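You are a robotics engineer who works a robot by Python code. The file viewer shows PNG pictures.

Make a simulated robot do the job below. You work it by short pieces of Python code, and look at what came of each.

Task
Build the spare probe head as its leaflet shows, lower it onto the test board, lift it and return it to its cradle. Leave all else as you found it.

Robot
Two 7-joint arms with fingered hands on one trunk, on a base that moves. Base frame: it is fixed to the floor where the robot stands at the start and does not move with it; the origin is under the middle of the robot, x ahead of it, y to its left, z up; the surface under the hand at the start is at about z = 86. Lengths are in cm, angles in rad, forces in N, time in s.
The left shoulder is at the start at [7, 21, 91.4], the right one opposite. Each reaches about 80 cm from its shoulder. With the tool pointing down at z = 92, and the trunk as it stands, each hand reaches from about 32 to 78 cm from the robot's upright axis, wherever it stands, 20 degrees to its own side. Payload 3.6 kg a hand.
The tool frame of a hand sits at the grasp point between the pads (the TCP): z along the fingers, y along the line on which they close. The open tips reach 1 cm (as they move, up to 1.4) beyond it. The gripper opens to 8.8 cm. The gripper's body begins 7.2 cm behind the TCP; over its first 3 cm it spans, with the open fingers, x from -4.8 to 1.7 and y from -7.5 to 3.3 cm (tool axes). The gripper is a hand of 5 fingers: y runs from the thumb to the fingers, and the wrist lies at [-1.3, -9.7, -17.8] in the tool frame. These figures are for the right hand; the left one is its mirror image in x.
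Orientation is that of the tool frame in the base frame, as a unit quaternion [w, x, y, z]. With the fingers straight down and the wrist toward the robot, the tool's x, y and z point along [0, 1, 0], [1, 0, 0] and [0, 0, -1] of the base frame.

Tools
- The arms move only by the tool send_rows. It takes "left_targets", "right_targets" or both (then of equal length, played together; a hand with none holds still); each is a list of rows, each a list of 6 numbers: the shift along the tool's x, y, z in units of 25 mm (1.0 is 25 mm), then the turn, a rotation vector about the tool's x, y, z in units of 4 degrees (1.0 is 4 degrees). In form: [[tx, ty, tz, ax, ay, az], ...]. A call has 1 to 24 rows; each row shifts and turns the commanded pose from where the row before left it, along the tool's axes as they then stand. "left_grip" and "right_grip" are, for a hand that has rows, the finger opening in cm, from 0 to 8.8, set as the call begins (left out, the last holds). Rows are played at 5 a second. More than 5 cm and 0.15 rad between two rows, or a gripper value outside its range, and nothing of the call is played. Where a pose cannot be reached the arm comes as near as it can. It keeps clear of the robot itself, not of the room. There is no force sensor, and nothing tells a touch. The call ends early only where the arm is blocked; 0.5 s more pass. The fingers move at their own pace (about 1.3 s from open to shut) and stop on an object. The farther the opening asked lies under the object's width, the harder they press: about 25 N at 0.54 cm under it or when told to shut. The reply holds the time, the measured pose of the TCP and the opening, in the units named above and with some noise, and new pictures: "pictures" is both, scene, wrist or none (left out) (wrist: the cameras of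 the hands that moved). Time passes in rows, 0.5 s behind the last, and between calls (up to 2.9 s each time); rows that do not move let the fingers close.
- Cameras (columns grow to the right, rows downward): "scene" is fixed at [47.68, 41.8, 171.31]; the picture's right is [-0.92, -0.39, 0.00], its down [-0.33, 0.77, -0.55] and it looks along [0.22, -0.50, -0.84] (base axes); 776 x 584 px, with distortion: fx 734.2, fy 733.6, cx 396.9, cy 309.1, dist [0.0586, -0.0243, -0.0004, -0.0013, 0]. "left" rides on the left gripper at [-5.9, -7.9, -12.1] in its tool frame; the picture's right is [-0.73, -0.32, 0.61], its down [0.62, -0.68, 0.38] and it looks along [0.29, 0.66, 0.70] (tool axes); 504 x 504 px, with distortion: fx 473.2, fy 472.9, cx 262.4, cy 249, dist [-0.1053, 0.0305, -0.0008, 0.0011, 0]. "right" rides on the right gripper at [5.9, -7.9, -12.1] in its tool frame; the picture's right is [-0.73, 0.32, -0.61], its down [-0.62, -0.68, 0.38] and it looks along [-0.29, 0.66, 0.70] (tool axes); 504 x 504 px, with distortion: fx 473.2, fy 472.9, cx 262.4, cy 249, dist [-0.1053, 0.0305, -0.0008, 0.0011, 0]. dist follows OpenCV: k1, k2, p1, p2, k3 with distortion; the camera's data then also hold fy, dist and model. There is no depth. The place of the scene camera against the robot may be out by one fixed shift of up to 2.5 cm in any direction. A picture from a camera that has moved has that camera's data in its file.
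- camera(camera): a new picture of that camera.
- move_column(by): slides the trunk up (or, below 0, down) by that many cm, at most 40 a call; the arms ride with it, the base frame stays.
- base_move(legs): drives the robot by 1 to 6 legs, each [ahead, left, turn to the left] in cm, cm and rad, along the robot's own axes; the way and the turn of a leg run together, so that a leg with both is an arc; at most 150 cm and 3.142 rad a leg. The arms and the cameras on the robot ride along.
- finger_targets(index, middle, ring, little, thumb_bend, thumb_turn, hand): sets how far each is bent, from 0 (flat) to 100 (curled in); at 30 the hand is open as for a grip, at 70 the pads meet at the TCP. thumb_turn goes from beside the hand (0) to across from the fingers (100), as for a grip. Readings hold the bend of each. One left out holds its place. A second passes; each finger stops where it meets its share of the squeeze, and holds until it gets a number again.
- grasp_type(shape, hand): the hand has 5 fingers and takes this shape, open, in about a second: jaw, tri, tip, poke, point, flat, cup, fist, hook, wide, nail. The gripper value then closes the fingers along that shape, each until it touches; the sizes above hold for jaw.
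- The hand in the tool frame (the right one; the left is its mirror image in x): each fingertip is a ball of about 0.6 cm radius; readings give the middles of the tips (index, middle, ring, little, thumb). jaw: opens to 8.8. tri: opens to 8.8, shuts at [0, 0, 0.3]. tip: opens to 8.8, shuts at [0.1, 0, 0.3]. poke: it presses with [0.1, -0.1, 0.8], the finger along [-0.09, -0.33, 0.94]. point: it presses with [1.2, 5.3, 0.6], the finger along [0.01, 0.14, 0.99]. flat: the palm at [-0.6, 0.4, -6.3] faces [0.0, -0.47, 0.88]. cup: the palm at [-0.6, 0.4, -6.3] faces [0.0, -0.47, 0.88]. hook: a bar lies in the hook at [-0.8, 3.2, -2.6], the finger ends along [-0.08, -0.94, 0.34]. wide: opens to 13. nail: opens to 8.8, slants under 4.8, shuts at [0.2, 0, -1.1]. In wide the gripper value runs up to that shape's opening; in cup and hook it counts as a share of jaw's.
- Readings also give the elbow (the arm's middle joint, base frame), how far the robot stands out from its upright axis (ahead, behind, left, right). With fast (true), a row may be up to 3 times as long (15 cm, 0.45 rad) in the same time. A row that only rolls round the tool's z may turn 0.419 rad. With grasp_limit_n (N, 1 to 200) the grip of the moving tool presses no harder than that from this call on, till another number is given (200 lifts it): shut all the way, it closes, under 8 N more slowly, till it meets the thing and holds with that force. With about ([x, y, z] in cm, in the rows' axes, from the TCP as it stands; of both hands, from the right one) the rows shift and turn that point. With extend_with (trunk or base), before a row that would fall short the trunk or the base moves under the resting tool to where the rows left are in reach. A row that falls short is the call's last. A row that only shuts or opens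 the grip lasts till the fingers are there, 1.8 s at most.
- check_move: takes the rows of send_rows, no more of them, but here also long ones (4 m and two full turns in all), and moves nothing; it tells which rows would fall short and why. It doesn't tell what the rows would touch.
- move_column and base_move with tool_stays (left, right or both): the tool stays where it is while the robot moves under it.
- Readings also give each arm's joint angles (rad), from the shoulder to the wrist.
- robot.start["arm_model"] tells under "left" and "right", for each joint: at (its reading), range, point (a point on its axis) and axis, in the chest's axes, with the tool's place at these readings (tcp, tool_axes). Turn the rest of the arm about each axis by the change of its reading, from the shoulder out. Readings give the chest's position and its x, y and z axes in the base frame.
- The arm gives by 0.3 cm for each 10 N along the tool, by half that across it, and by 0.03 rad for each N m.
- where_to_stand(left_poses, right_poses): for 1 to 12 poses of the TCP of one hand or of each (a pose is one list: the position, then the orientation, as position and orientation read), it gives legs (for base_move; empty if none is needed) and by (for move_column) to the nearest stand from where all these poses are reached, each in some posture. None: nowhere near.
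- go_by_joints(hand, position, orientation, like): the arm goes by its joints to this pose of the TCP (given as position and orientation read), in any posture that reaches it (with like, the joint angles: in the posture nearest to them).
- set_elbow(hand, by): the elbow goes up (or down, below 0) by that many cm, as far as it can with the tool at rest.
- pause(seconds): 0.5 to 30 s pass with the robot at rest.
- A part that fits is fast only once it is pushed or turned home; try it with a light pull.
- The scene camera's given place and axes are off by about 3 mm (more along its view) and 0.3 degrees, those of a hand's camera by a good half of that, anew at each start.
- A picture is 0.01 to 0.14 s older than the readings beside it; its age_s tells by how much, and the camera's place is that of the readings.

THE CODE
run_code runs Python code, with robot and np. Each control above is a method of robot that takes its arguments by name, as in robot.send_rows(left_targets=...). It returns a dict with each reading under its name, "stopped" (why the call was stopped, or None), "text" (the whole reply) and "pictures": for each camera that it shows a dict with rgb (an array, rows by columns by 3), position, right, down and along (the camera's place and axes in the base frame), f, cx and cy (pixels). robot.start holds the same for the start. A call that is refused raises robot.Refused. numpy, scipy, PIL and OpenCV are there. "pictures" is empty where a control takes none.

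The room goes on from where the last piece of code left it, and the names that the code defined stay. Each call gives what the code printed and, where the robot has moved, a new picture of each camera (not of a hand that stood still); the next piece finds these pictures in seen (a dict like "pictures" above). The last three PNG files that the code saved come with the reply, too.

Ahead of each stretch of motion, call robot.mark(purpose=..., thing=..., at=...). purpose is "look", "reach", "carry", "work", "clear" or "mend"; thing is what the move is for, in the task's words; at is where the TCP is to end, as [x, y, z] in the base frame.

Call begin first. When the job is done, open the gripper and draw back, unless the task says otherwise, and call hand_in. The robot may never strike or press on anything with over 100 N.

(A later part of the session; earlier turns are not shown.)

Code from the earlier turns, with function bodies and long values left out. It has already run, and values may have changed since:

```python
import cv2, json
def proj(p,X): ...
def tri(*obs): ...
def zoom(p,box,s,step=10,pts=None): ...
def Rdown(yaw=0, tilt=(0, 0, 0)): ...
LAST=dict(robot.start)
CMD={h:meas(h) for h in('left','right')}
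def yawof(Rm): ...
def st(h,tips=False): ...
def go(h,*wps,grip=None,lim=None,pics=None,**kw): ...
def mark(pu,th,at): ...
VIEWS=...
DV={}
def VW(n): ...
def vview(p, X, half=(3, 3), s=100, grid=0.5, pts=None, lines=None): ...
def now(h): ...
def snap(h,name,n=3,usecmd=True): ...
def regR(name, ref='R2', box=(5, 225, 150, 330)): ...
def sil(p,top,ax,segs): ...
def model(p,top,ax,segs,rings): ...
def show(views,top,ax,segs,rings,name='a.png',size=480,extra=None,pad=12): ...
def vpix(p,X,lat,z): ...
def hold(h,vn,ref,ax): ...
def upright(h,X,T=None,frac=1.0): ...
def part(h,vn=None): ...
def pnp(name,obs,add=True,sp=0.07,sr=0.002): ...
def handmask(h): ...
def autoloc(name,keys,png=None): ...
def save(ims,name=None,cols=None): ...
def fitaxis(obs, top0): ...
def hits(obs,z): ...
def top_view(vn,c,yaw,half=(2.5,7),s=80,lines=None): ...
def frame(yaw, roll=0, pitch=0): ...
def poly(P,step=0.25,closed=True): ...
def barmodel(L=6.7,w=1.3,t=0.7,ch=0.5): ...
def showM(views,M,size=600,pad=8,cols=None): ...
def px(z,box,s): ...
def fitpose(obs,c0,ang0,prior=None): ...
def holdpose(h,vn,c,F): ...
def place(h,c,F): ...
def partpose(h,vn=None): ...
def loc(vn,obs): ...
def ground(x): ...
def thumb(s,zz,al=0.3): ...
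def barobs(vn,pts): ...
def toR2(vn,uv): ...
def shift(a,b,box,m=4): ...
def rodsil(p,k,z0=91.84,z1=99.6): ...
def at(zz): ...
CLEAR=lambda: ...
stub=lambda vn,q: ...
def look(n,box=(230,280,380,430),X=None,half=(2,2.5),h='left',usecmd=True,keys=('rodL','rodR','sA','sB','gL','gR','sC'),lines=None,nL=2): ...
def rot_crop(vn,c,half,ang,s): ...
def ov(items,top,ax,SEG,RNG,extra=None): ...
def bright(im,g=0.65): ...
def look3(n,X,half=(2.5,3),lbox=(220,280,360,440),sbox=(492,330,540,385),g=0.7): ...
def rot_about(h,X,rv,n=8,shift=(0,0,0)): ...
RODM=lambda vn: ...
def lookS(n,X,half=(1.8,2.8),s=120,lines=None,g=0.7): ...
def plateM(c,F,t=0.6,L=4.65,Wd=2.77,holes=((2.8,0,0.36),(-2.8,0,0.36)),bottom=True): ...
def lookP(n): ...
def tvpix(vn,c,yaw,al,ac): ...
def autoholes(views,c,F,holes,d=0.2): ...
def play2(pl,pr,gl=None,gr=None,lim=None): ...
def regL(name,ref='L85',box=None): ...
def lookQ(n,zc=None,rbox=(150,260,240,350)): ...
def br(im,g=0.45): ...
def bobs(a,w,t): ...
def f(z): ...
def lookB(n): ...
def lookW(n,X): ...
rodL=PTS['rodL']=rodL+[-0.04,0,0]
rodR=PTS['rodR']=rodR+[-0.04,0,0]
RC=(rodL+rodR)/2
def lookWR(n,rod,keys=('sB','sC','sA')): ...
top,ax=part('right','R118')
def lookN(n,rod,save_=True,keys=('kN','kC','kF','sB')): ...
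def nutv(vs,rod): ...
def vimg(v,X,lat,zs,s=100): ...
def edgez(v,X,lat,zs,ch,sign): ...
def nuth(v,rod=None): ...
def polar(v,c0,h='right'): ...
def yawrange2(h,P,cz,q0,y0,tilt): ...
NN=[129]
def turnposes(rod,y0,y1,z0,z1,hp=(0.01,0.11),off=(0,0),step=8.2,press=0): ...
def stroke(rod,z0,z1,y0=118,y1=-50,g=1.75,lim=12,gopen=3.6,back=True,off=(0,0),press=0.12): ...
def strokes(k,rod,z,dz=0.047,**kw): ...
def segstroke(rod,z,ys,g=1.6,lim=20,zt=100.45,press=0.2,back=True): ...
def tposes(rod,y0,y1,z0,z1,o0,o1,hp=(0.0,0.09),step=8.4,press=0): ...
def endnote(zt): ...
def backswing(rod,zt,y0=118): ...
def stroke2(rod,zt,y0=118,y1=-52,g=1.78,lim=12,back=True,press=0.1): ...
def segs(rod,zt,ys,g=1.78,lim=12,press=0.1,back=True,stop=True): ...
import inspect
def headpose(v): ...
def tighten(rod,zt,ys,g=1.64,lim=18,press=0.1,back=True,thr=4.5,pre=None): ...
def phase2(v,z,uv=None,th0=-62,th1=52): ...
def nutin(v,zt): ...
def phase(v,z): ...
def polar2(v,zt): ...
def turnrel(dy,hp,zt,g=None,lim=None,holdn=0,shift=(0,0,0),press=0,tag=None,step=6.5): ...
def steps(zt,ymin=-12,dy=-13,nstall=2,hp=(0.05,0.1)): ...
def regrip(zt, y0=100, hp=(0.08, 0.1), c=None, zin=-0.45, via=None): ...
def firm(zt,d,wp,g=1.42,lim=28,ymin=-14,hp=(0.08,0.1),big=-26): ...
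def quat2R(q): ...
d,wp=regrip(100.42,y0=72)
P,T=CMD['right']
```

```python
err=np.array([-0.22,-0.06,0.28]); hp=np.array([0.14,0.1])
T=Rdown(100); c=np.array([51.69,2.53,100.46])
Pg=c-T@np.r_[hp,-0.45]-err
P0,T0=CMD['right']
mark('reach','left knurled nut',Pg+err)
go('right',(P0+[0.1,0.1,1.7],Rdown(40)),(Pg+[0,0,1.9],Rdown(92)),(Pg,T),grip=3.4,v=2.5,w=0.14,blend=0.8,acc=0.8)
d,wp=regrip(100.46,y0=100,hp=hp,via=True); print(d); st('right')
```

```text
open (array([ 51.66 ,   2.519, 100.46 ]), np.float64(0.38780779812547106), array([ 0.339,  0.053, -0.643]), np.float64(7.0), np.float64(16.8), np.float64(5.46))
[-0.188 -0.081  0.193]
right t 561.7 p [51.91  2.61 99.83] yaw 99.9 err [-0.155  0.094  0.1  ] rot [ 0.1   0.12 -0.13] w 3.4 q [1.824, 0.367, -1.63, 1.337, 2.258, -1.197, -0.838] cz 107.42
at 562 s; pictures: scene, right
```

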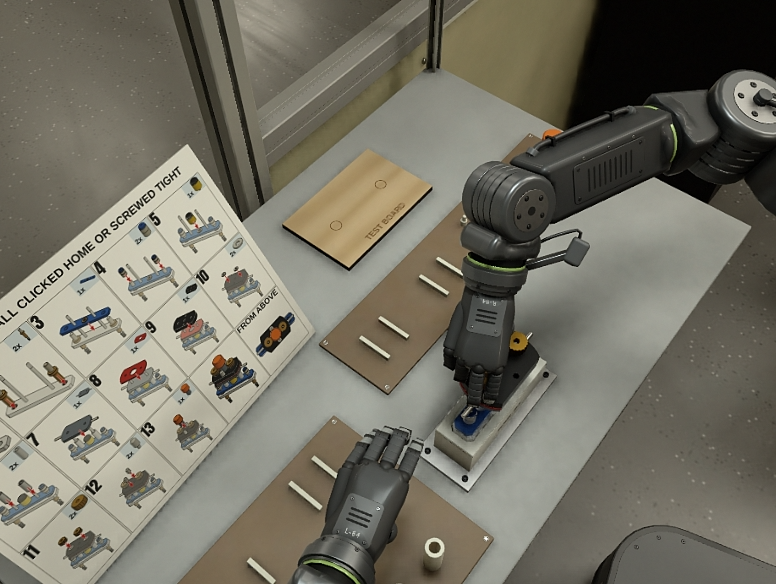

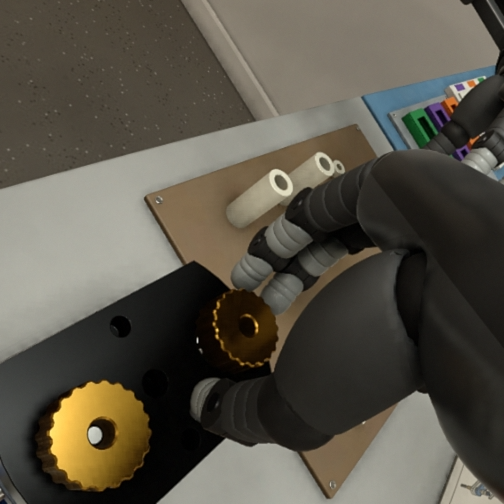

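```python
def firm(zt,d,wp,g=1.45,lim=26,ymin=-14,hp=(0.12,0.1),big=-26,first=True):
    n0=NN[0]; stall=0; dy=big; f0=first
    while yawof(CMD['right'][1])+dy>=ymin:
        n,o=turnrel(dy,hp,zt,g=g,lim=lim,holdn=4,shift=d) if first else turnrel(dy,hp,zt); first=False
        sl=(o[3]-wp+2.5)%18-2.5; wp=o[3]; print('    step',dy,'slip %.1f'%sl)
        stall=stall+1 if (dy==-13 and sl>9.5) else 0
        dy=-13 if sl>3.5 else (-26 if sl<1.5 else dy)
        if yawof(CMD['right'][1])+dy<ymin: dy=-13
        if stall>=2 or o[2][0]>0.42 or o[2][0]<(-0.1 if sl>3.5 else -0.25) or abs(o[2][1]-0.1)>0.3: break
    save([polar2(f'Ro{n0}' if f0 else f'R{n0-1}',zt)]+[polar2(f'R{k}',zt) for k in range(n0,n+1)],cols=1)
    save([br(vview(VW(f'L{k}'),np.r_[RC[:2],96],(4,5.5),55,0.5),0.6) for k in range(max(n0,n-3),n+1)])
    return o
mark('work','left knurled nut',[51.7,2.5,100.0])
o=firm(100.46,d*[0.9,0.9,0.6],wp,big=-13)
```

```text
176 end yaw 87 err [-0.24 -0.06  0.11] in hand [ 0.12  0.04 -0.54] w 1.66 q6 -1.028 phase [15.0, 12.0, 5.96]
    nut at [51.6   2.42] tips [[0.83, 1.47], [-0.81, 1.51], [-0.23, -1.61]]
    step -13 slip 8.0
177 end yaw 74 err [-0.29  0.05  0.14] in hand [ 0.2   0.05 -0.53] w 1.73 q6 -0.897 phase [16.3, 0.3, 5.56]
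    nut at [51.48  2.5 ] tips [[0.71, 1.48], [-0.86, 1.35], [-0.14, -1.62]]
    step -13 slip 1.3
178 end yaw 48 err [-0.29  0.02  0.31] in hand [ 0.2   0.1  -0.41] w 1.73 q6 -0.716 phase [4.3, 16.4, 5.16]
    nut at [51.5   2.58] tips [[0.81, 1.53], [-0.64, 1.54], [-0.02, -1.6]]
    step -26 slip 6.0
179 end yaw 35 err [-0.12  0.09  0.23] in hand [ 0.08  0.06 -0.47] w 1.73 q6 -0.693 phase [9.6, 8.7, 5.68]
    nut at [51.66  2.53] tips [[0.63, 1.45], [-0.78, 1.53], [-0.15, -1.61]]
    step -13 slip 5.3
180 end yaw 22 err [-0.22  0.07  0.21] in hand [ 0.13  0.06 -0.48] w 1.75 q6 -0.719 phase [13.4, 17.5, 3.59]
    nut at [51.57  2.54] tips [[0.79, 1.52], [-0.65, 1.61], [-0.15, -1.61]]
    step -13 slip 3.8
181 end yaw 9 err [-0.29  0.06  0.18] in hand [ 0.11  0.08 -0.49] w 1.79 q6 -0.92 phase [16.1, 7.0, 3.05]
    nut at [51.54  2.53] tips [[0.66, 1.49], [-0.87, 1.57], [-0.15, -1.61]]
    step -13 slip 2.7
182 end yaw -4 err [-0.33 -0.09  0.24] in hand [ 0.3   0.02 -0.45] w 1.79 q6 -1.136 phase [0.3, 14.2, 4.43]
    nut at [51.47  2.63] tips [[0.66, 1.49], [-0.56, 1.41], [0.01, -1.58]]
    step -13 slip 2.2
at 571 s; pictures: scene, right, p0224.png, p0225.png
```

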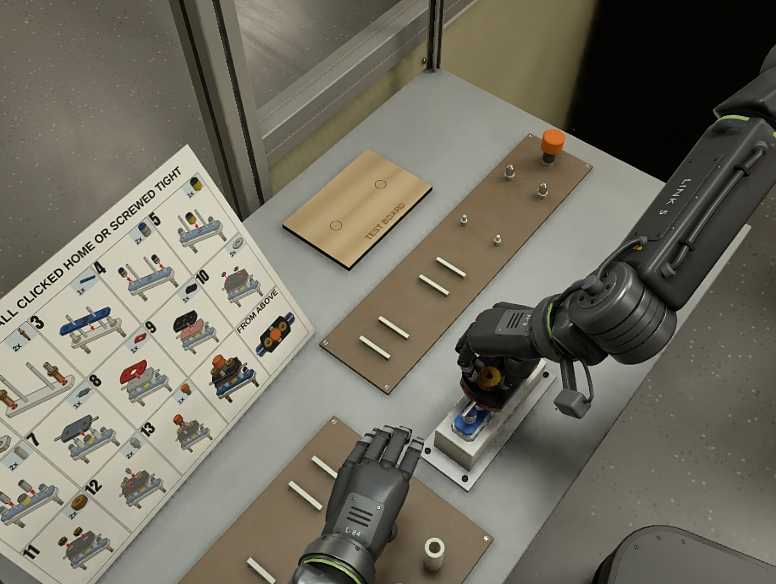

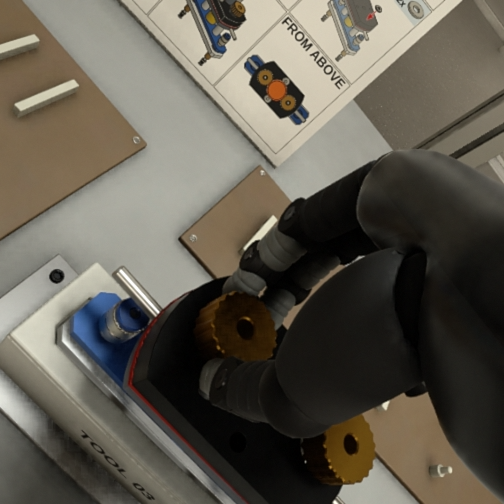

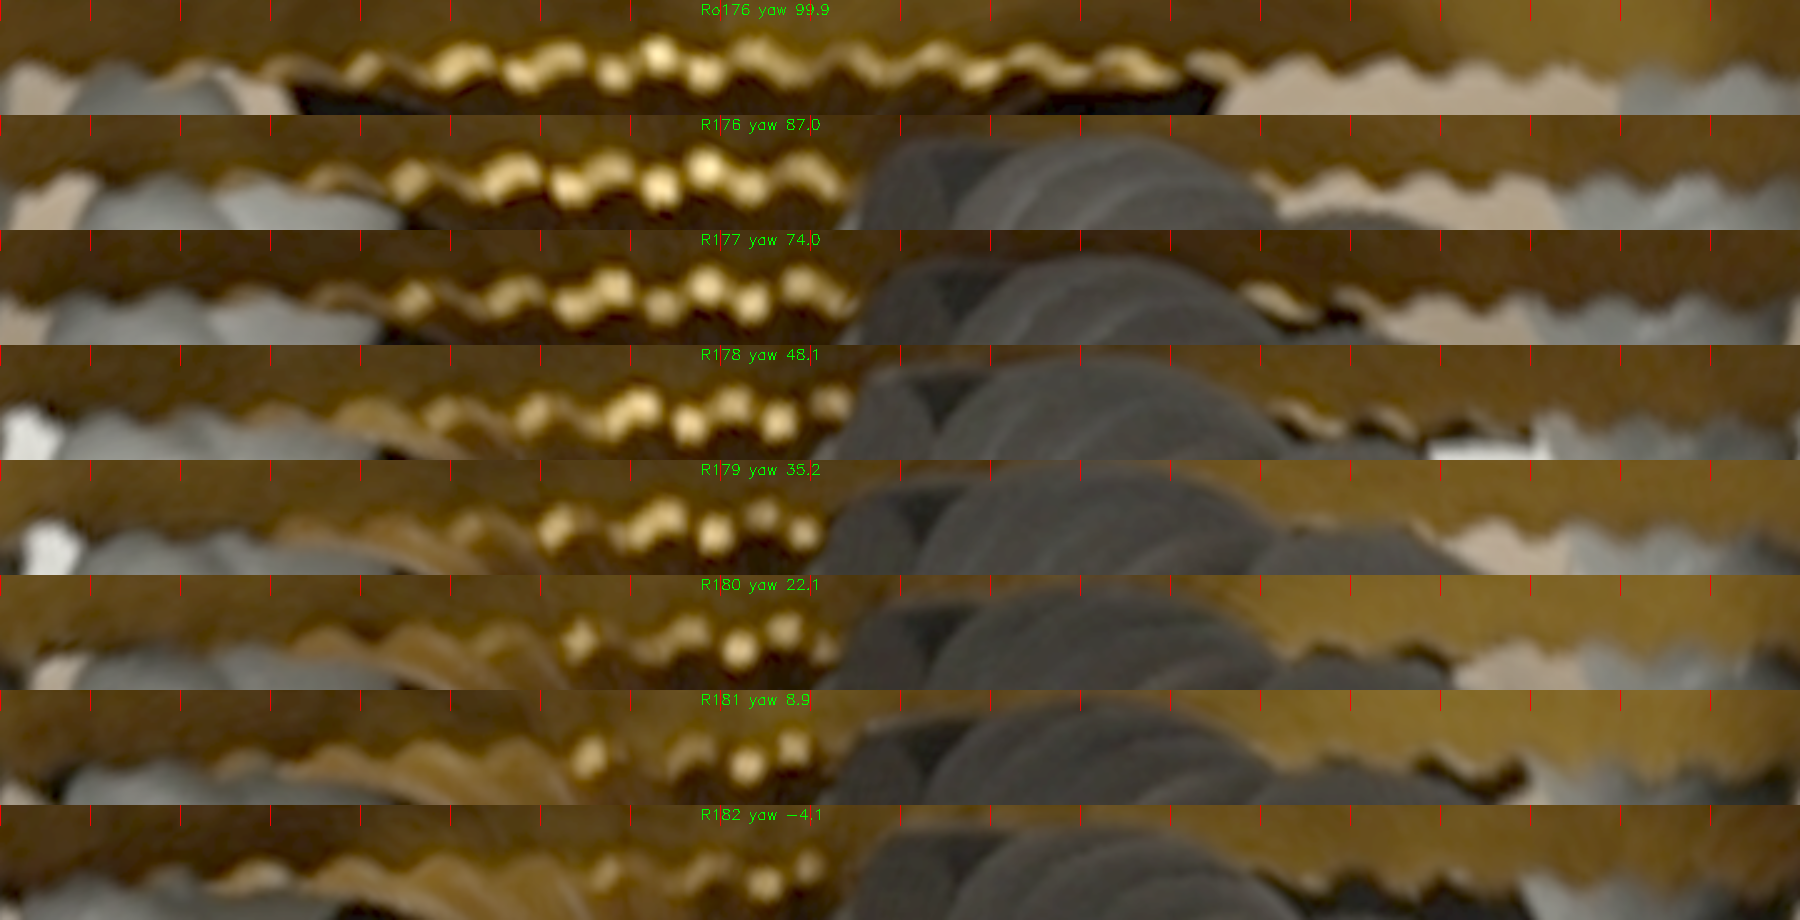

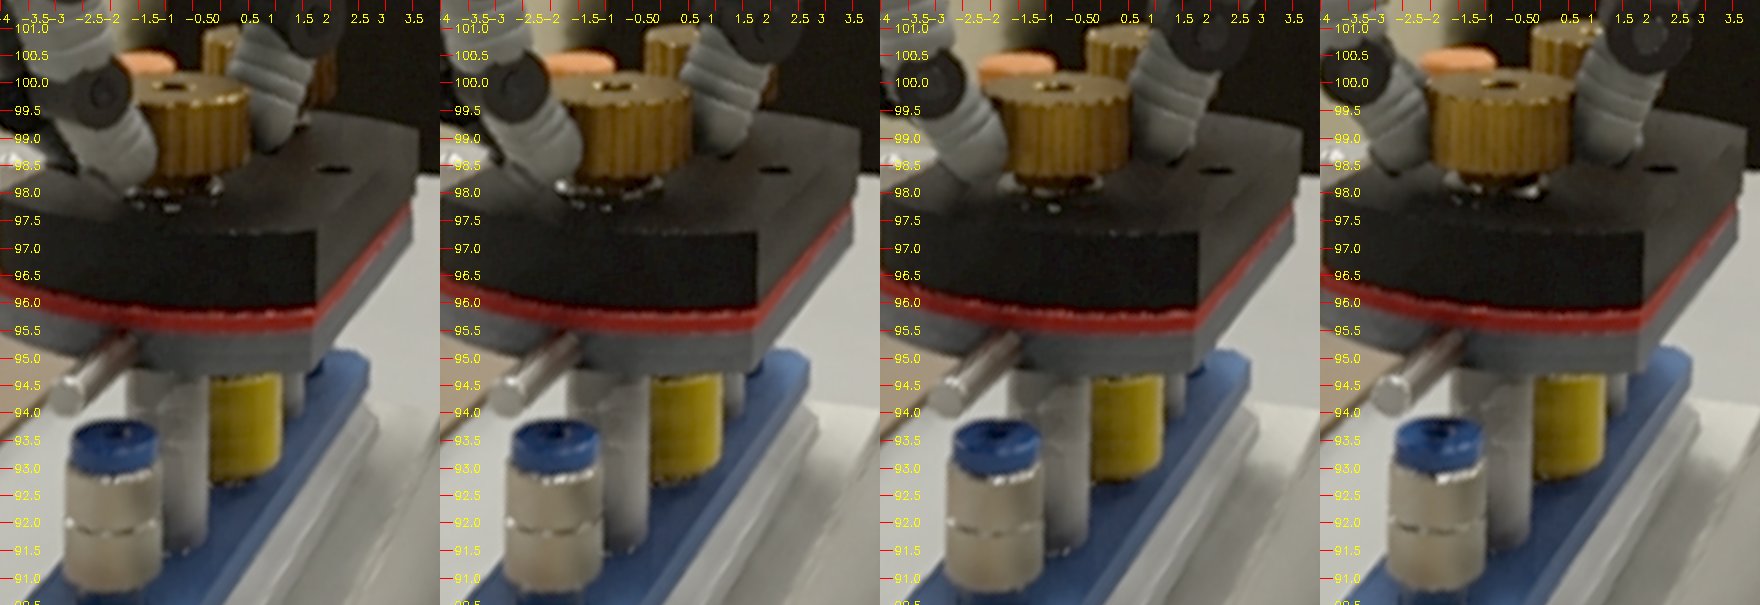

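```python
Ls=[(k,v[1]['last']['time']) for k,v in VIEWS.items() if v[0]=='left' and 'last' in v[1] and v[1]['last']['time']>300]
print(Ls)
snap('left','L183',6); regL('L183')
im=vview(VW('L183'),np.r_[rodL[:2],96],(5,6),80,0.5); save([br(im,0.6)])
```

```text
[('L116', 300.2), ('L118', 307.6), ('L119', 308.2), ('L120', 309.1), ('L121', 310.1), ('L122', 313.8), ('L123', 318.4), ('L124', 324.2), ('L125', 329.7), ('L126', 331.7), ('L127', 334.1), ('L128', 336.5), ('L129', 347.0), ('L130', 357.0), ('L131', 367.0), ('L132', 377.0), ('L133', 387.2), ('L134', 397.4), ('L135', 405.2), ('L136', 407.1), ('L137', 409.1), ('L138', 411.3), ('L139', 415.4), ('L141', 423.1), ('L142', 424.5), ('L143', 428.3), ('L144', 438.3), ('L145', 448.0), ('L146', 458.5), ('L147', 468.9), ('L148', 479.1), ('L149', 489.8), ('L150', 500.4), ('L151', 506.9), ('L152', 508.9), ('L153', 510.9), ('Lx', 510.9), ('L154', 515.7), ('L155', 516.9), ('L156', 518.1), ('L157', 519.2), ('L158', 520.1), ('L159', 521.7), ('L160', 527.6), ('Lo161', 528.6), ('L161', 530.6), ('L162', 531.8), ('L163', 533.2), ('L164', 534.4), ('L165', 535.4), ('L166', 536.8), ('L167', 537.7), ('L168', 543.4), ('L169', 545.5), ('L170', 546.7), ('L171', 547.9), ('L172', 549.2), ('L173', 554.8), ('L174', 556.0), ('L175', 557.1), ('L176', 563.6), ('L177', 564.8), ('L178', 566.4), ('L179', 567.6), ('L180', 568.7), ('L181', 569.8), ('L182', 571.0)]
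shift 0.36 1.04 q 0.9
at 571 s; pictures: p0226.png
```

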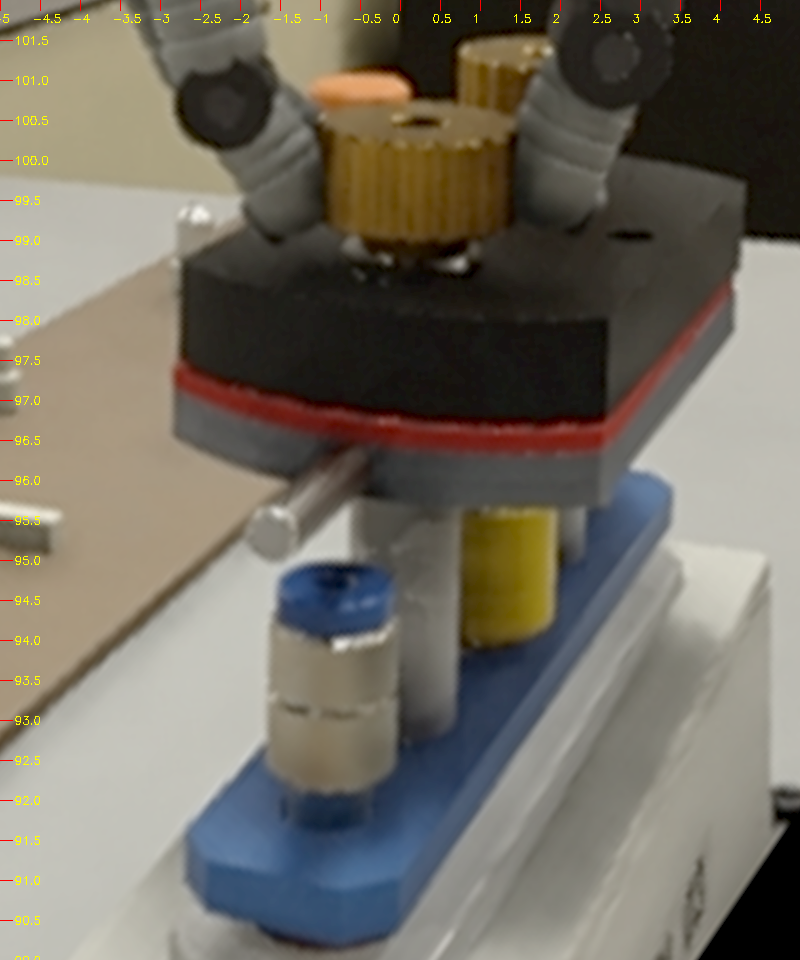

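```python
def rect(v):
    p=VW(v); X=np.r_[rodL[:2],96]; d=X-VW('Lx')['position']; d[2]=0; d/=np.linalg.norm(d); e=np.array([d[1],-d[0],0]); s=40
    a=np.arange(-5,5,1/s); b=np.arange(6,-7,-1/s); B,A=np.meshgrid(b,a,indexing='ij')
    uv=proj(p,X+A.reshape(-1,1)*e+B.reshape(-1,1)*[0,0,1]).astype(np.float32)
    im=cv2.remap(p['rgb'].astype(np.float32),uv[:,0].reshape(A.shape),uv[:,1].reshape(A.shape),cv2.INTER_CUBIC); return np.sqrt(np.maximum(im,0))
def shiftof(I0,I1,box):
    l,r,t,b=box; s=40; c0,c1,r0,r1=[int(x) for x in ((l+5)*s,(r+5)*s,(102-t)*s,(102-b)*s)]
    A=I0[r0:r1,c0:c1]; B=I1[r0-12:r1+12,c0-14:c1+14]; m=cv2.matchTemplate(B,A,cv2.TM_CCOEFF_NORMED); j,i=np.unravel_index(m.argmax(),m.shape)
    j=min(max(j,1),m.shape[0]-2); dy=(m[j-1,i]-m[j+1,i])/(2*(m[j-1,i]-2*m[j,i]+m[j+1,i])); return -(j+dy-12)/s
I0=rect('Lx'); boxes={'bar':(-2.9,0.4,91.6,90.1),'fit':(-1.9,0.1,95.05,93.8),'pin':(-2.2,-0.9,96.0,95.0),'red':(-0.3,2.8,97.2,96.1),'blk':(-2,2.3,98.35,97.7),'nut':(-0.6,0.6,100.75,99.95),'nutb':(-0.6,0.7,99.3,98.85)}
for v in ['L122','L124','L128','L133','L135','L136','L137','L139','L141','L143','L146','L148','L150','L153','L158','Lo161','L162','L167','L169','L178','L180','L181','L182','L183']:
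    I=rect(v); s={k:shiftof(I0,I,b) for k,b in boxes.items()}
    print(v,' '.join(f"{k} {s[k]-(s['bar'] if k!='bar' else 0):+.3f}" for k in s))
```

```text
L122 bar -0.018 fit -0.001 pin +0.030 red +0.031 blk +0.068 nut +0.234 nutb -0.279
L124 bar -0.020 fit +0.014 pin +0.046 red +0.044 blk +0.084 nut -0.056 nutb -0.278
L128 bar -0.016 fit +0.015 pin +0.017 red +0.102 blk +0.102 nut -0.219 nutb +0.355
L133 bar -0.032 fit +0.013 pin +0.039 red +0.066 blk +0.087 nut +0.194 nutb +0.095
L135 bar -0.002 fit +0.005 pin +0.029 red -0.022 blk -0.000 nut -0.179 nutb -0.017
L136 bar -0.033 fit +0.015 pin +0.035 red +0.015 blk +0.031 nut +0.115 nutb +0.055
L137 bar +0.178 fit -0.081 pin +0.220 red -0.278 blk -0.359 nut -0.001 nutb -0.321
L139 bar +0.001 fit +0.018 pin +0.031 red +0.026 blk +0.048 nut +0.066 nutb +0.055
L141 bar -0.018 fit +0.015 pin +0.018 red +0.023 blk +0.037 nut +0.035 nutb +0.036
L143 bar -0.000 fit +0.007 pin +0.007 red +0.001 blk +0.005 nut +0.015 nutb +0.022
L146 bar +0.032 fit -0.002 pin +0.013 red -0.042 blk -0.031 nut +0.000 nutb -0.004
L148 bar -0.000 fit +0.003 pin -0.003 red -0.007 blk -0.009 nut +0.003 nutb +0.010
L150 bar +0.020 fit +0.004 pin +0.004 red -0.012 blk -0.003 nut +0.008 nutb +0.010
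L153 bar +0.000 fit -0.000 pin -0.000 red -0.000 blk -0.000 nut +0.000 nutb -0.001
L158 bar +0.062 fit -0.019 pin -0.011 red -0.020 blk -0.019 nut -0.054 nutb -0.033
Lo161 bar +0.015 fit +0.004 pin +0.006 red -0.006 blk +0.005 nut +0.004 nutb +0.021
L162 bar +0.022 fit -0.009 pin +0.007 red -0.006 blk -0.004 nut -0.019 nutb -0.001
L167 bar +0.028 fit -0.013 pin +0.002 red -0.028 blk -0.025 nut -0.020 nutb -0.016
L169 bar +0.043 fit -0.003 pin +0.024 red -0.024 blk -0.020 nut -0.027 nutb -0.016
L178 bar +0.076 fit -0.020 pin +0.010 red -0.071 blk -0.060 nut +0.021 nutb -0.099
L180 bar +0.046 fit -0.011 pin -0.004 red -0.054 blk -0.051 nut +0.005 nutb -0.073
L181 bar +0.039 fit -0.010 pin +0.002 red -0.049 blk -0.062 nut +0.009 nutb -0.052
L182 bar +0.066 fit -0.003 pin +0.013 red -0.063 blk -0.064 nut +0.030 nutb -0.039
L183 bar +0.066 fit -0.003 pin +0.013 red -0.063 blk -0.067 nut +0.030 nutb -0.040
at 571 s; pictures: none, as the robot has not moved
```

```python
d,wp=regrip(100.44,y0=96,hp=(0.14,0.08)); print(d)
o=firm(100.44,d,wp,hp=(0.14,0.08),big=-26,ymin=-10)
```

```text
open (array([ 51.668,   2.433, 100.44 ]), np.float64(0.32979111284412826), array([ 0.091, -0.03 , -0.502]), np.float64(9.3), np.float64(15.2), np.float64(6.27))
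[ 0.061 -0.104  0.052]
183 end yaw 70 err [-0.27  0.17  0.16] in hand [-0.54  0.14 -0.45] w 1.81 q6 -0.92 phase [1.0, 16.9, 2.9]
    nut at [52.28  2.35] tips [[0.65, 1.16], [-0.77, 1.68], [0.57, -1.13]]
    step -26 slip 9.7
at 577 s; pictures: scene, right, p0227.png, p0228.png
```

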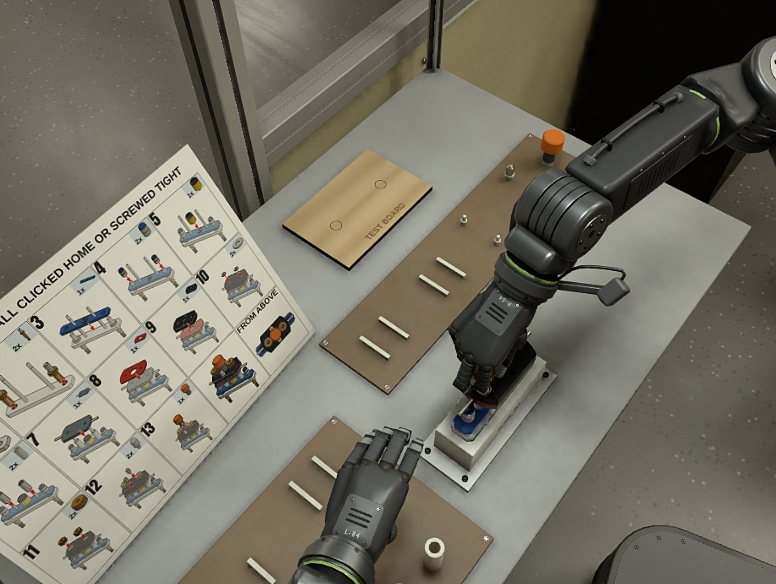

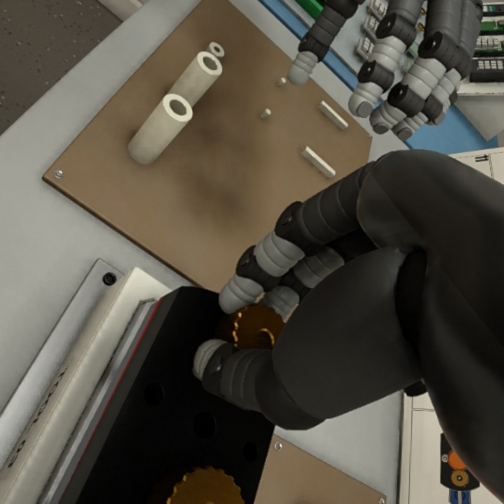

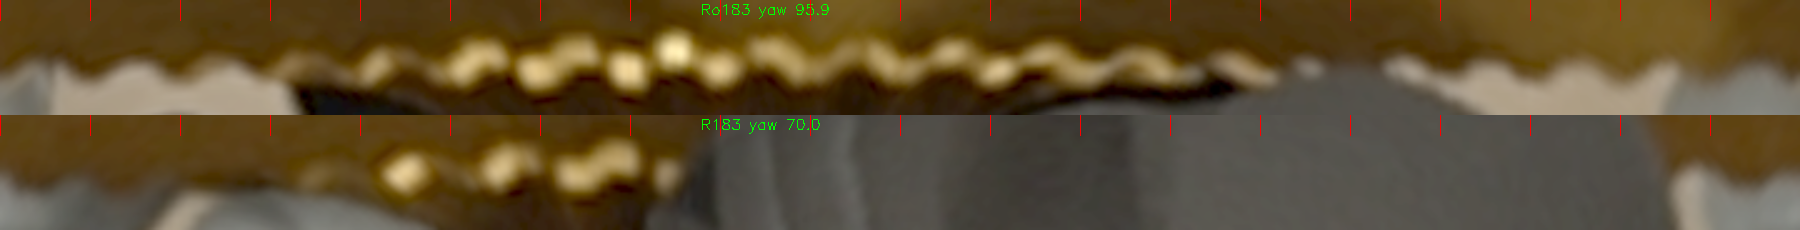

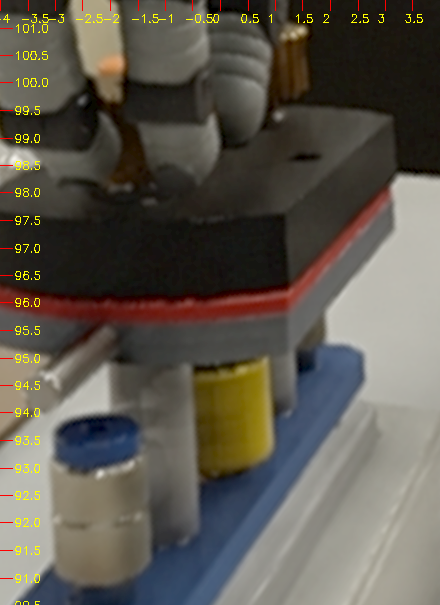

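```python
d,wp=regrip(100.44,y0=40,hp=(0.14,0.08)); print(d)
o=firm(100.44,d,wp,hp=(0.14,0.08),big=-13,ymin=-14)
```

```text
open (array([ 51.657,   2.496, 100.44 ]), np.float64(0.33062564730648075), array([ 0.159,  0.189, -0.478]), np.float64(11.8), np.float64(15.6), np.float64(5.3))
[0.071 0.085 0.028]
184 end yaw 27 err [-0.33 -0.02  0.2 ] in hand [ 0.01  0.24 -0.38] w 1.93 q6 -0.871 phase [5.7, 14.8, 4.1]
    nut at [51.85  2.44] tips [[0.9, 1.59], [-0.68, 1.68], [-0.2, -1.4]]
    step -13 slip 11.9
185 end yaw 14 err [-0.34 -0.04  0.16] in hand [ 0.05  0.22 -0.42] w 1.88 q6 -0.977 phase [17.1, 13.1, 3.89]
    nut at [51.79  2.44] tips [[0.89, 1.51], [-0.62, 1.69], [-0.42, -1.37]]
    step -13 slip 11.4
at 582 s; pictures: scene, right, p0229.png, p0230.png
```

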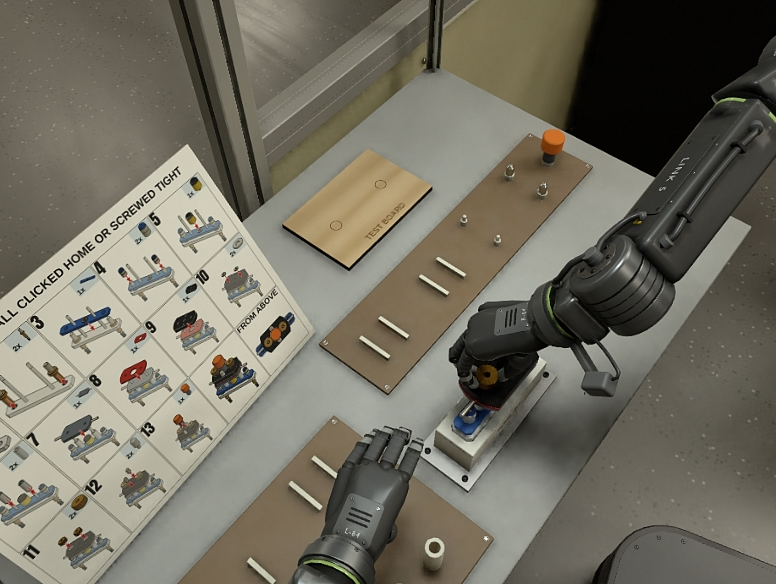

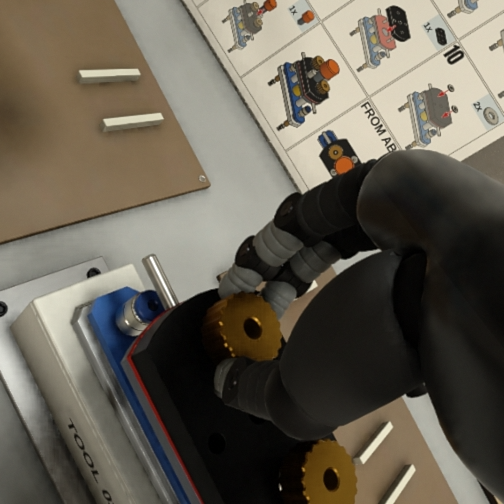

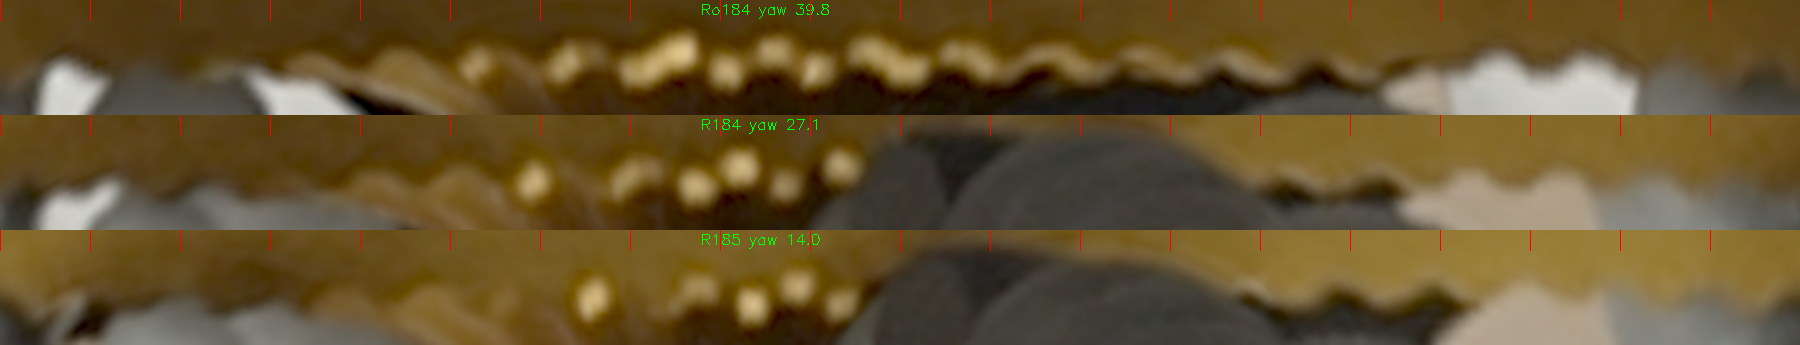

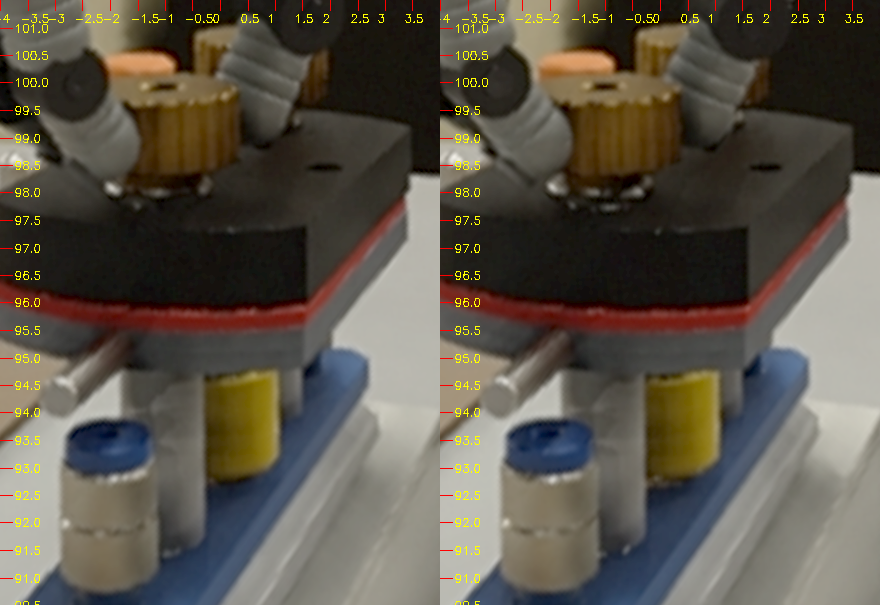

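```python
snap('scene','S186',6); snap('right','R186',5)
ims=[]
for v in ['R116','R139','R113']:
    p=VW(v); print(v,p['position'],proj(p,np.array([[61.5,-38.7,89.5],[55.5,-37.2,89.5],[56.5,-44,91]])))
save([zoom(VW('S186'),(490,115,580,215),9)])
save([br(VW(v)['rgb'],0.7) for v in ['R116','R139','R113']])
print([k for k in VIEWS if k[0]=='R' and len(k)<=3])
```

```text
R116 [ 47.464 -29.978 102.017] [[393.08  430.605]
 [291.55  509.21 ]
 [449.601 656.778]]
R139 [ 51.889 -31.864 102.352] [[305.616 463.19 ]
 [149.183 567.386]
 [346.338 755.455]]
R113 [ 52.213 -18.335 101.251] [[493.642 464.693]
 [471.647 605.49 ]
 [595.968 628.349]]
['R0', 'R1', 'R2', 'R3', 'R4', 'R5', 'R6', 'R7', 'R8', 'R9', 'R10', 'R11', 'R12', 'R15', 'R16', 'R17', 'R18', 'R19', 'R20', 'R22', 'R23', 'R24', 'R25', 'R26', 'R27', 'R29', 'R30', 'R32', 'R33', 'R34', 'R35', 'R36', 'R37', 'R38', 'R39', 'R40', 'R41', 'R42', 'R43', 'R44', 'R45', 'R46', 'R47', 'R48', 'R49', 'R50', 'R51', 'R52', 'R53', 'R54', 'R55', 'R56', 'R58', 'R59', 'R60', 'R61', 'R62', 'R63', 'R64', 'R65', 'R66', 'R67', 'R69', 'R70', 'R71', 'R72', 'R73', 'R74', 'R75', 'R76', 'R77', 'R79', 'R80', 'R81', 'R82', 'R83', 'R84', 'R85', 'R86', 'R87', 'R88', 'R89', 'R90', 'R91', 'R92', 'R93', 'R94', 'R95', 'R96', 'R97', 'R98', 'R99', 'Rx']
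at 582 s; pictures: p0231.png, p0232.png
```

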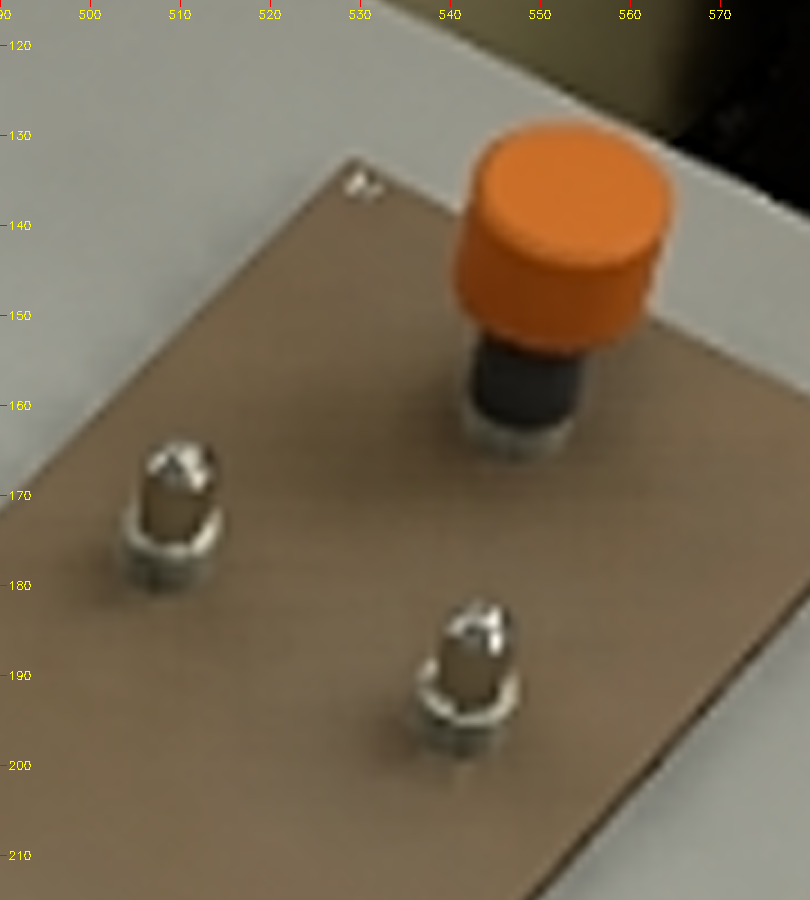

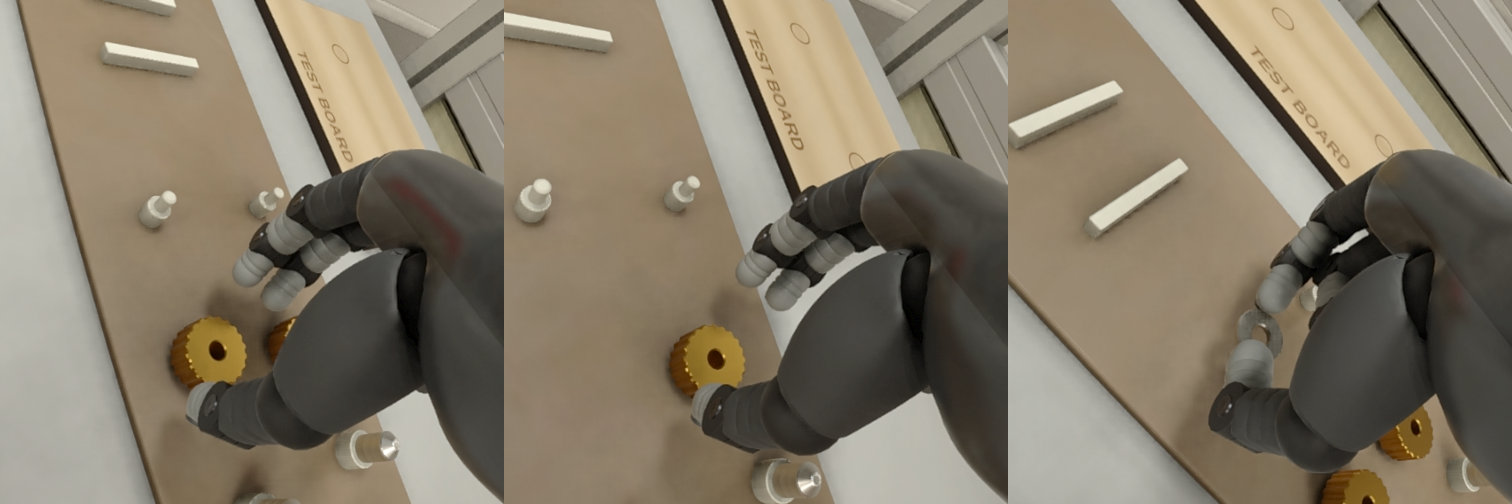

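```python
save([zoom(VW('R139'),(235,440,335,504),9),zoom(VW('R116'),(325,415,410,485),9)])
def rotim(im,ang):
    h,w=im.shape[:2]; M=cv2.getRotationMatrix2D((w/2,h/2),ang,1); return cv2.warpAffine(im,M,(w,h),flags=cv2.INTER_CUBIC)
save([rotim(zoom(VW('R186'),(205,0,385,180),5,0),60),rotim(zoom(VW('R163'),(300,0,460,160),5.6,0),75)])
print([ (k,VIEWS[k][0]) for k in VIEWS if not k[1:].isdigit() and not k[2:].isdigit()])
```

```text
[('S', 'scene'), ('Rx', 'right'), ('Lx', 'left'), ('Sx', 'scene'), ('R160b', 'right')]
at 582 s; pictures: p0233.png, p0234.png
```

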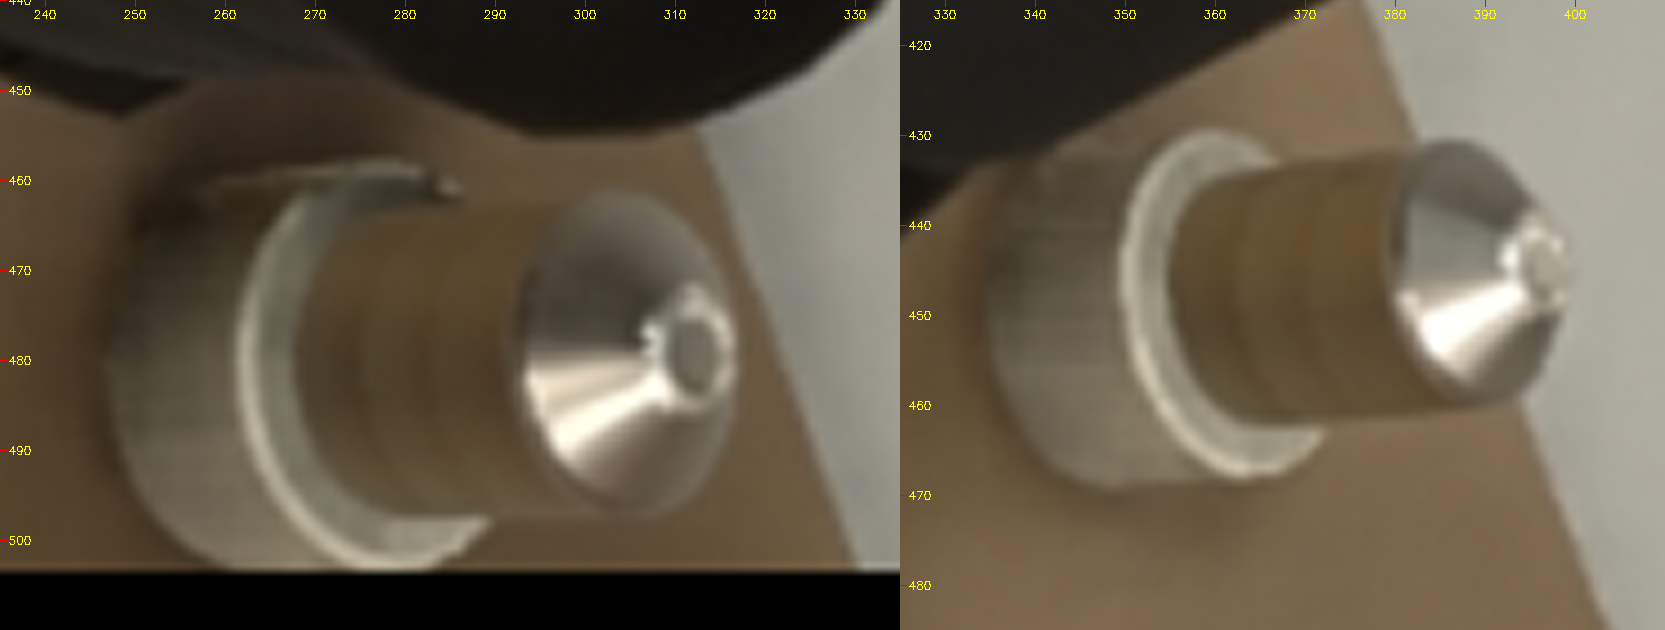

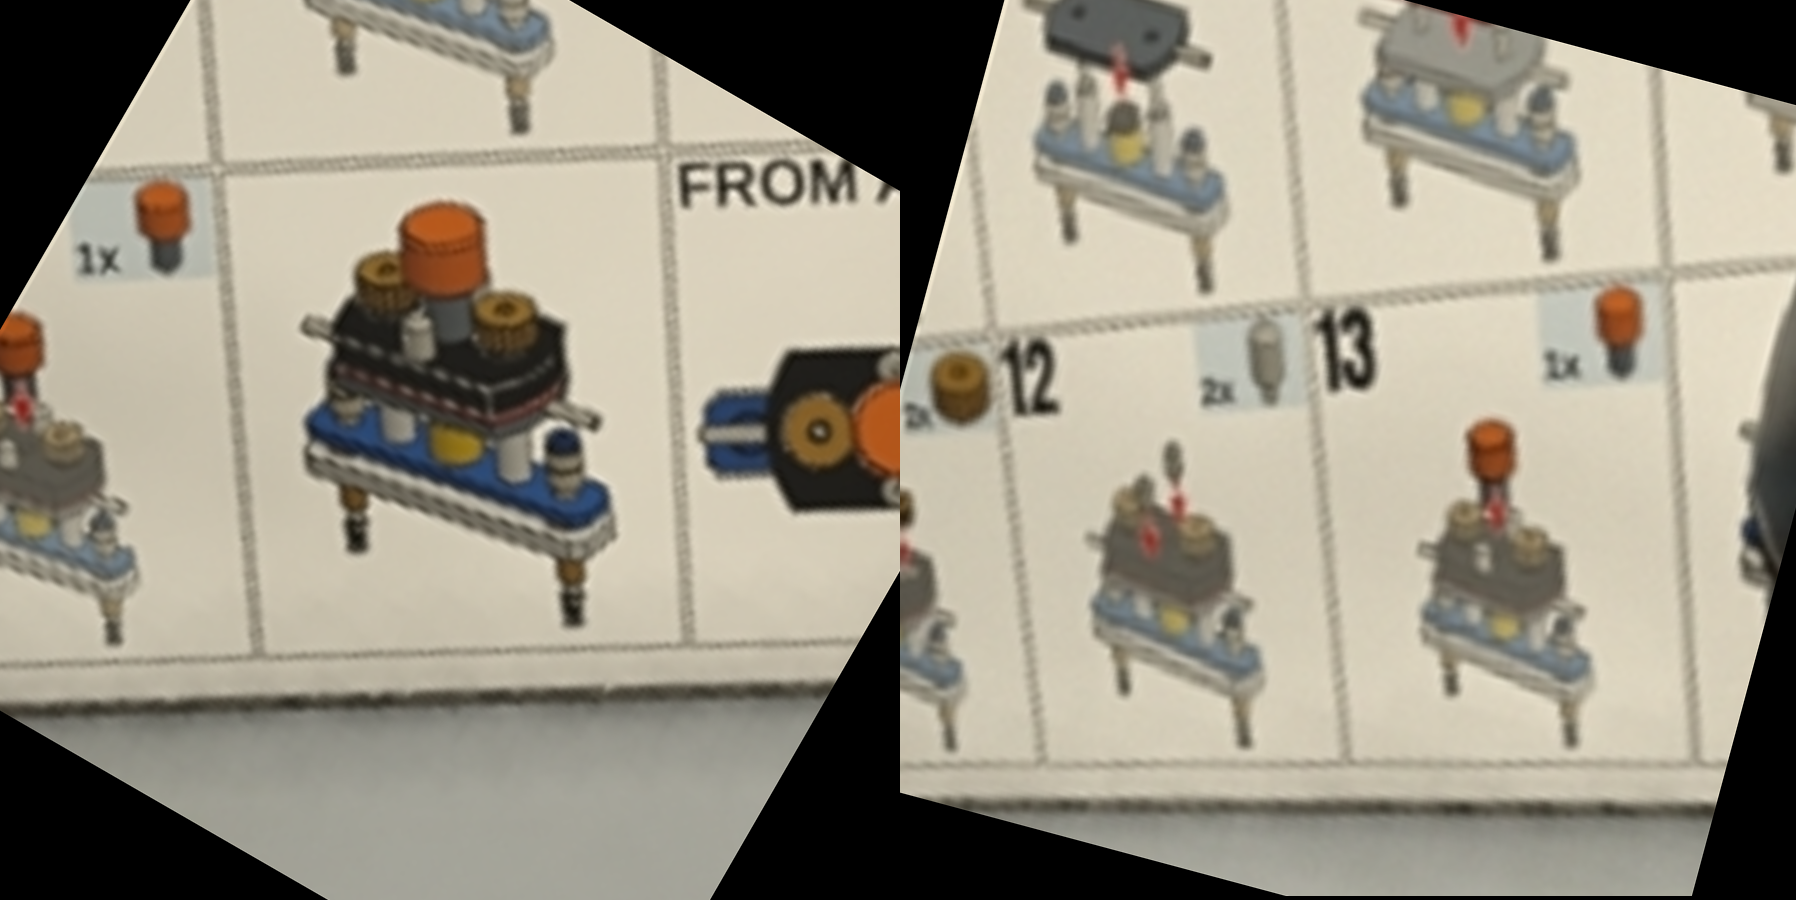

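```python
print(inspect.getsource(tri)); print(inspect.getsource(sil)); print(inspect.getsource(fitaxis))
top=tri([(VW('R139'),(312.6,479.3)),(VW('R116'),(396.5,445))]); print(top)
top2=tri([(VW('R139'),(312.6,479.3)),(VW('R116'),(396.5,445)),(VW('S186'),(510.3,165.8))]); print(top2)
print(DV.get('S186'),DV.get('S139'),DV.get('R139'),DV.get('R116'))
```

```text
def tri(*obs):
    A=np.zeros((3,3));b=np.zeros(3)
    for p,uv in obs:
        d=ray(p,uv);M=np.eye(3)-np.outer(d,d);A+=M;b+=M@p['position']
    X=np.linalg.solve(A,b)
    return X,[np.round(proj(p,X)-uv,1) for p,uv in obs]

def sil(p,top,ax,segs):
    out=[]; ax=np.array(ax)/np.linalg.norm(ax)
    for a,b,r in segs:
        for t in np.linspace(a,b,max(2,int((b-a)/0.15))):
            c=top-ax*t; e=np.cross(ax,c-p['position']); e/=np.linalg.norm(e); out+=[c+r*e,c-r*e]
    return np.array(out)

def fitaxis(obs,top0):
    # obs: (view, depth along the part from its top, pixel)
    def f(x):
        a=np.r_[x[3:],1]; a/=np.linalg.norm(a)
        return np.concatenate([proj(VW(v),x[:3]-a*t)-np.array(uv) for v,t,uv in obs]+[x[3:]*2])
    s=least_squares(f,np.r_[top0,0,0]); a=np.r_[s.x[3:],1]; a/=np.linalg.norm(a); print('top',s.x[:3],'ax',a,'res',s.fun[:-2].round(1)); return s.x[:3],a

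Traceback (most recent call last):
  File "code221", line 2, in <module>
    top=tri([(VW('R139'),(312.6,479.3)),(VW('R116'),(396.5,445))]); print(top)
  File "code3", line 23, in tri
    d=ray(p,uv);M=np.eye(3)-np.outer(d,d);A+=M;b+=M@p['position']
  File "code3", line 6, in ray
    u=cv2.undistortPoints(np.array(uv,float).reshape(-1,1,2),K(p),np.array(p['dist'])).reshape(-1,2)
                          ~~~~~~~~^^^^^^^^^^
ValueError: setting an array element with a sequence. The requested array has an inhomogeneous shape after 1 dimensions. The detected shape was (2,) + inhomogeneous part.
at 582 s; pictures: none, as the robot has not moved
```

```python
print(tri((VW('R139'),(312.6,479.3)),(VW('R116'),(396.5,445))))
print(tri((VW('R139'),(312.6,479.3)),(VW('R116'),(396.5,445)),(VW('S186'),(510.3,165.8))))
print(tri((VW('R139'),(312.6,479.3)),(VW('R116'),(396.5,445)),(VW('S139'),(510.3,165.8))))
print(DV.get('S186'),DV.get('S139'),DV.get('R139'),DV.get('R116'))
top=tri((VW('R139'),(312.6,479.3)),(VW('R116'),(396.5,445)),(VW('S186'),(510.3,165.8)))[0]
save([vview(VW(v),top-[0,0,1.2],(1.6,2.2),180,0.25) for v in ['R139','R116','L176']])
```

```text
(array([ 61.728, -39.537,  89.043]), [array([-0.1, -0.2]), array([0.1, 0.1])])
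(array([ 61.405, -39.288,  89.335]), [array([-2.9,  0. ]), array([-0.4, -0.5]), array([-0.1, -0.8])])
(array([ 61.405, -39.288,  89.335]), [array([-2.9,  0. ]), array([-0.4, -0.5]), array([-0.1, -0.8])])
None None None None
at 582 s; pictures: p0235.png
```

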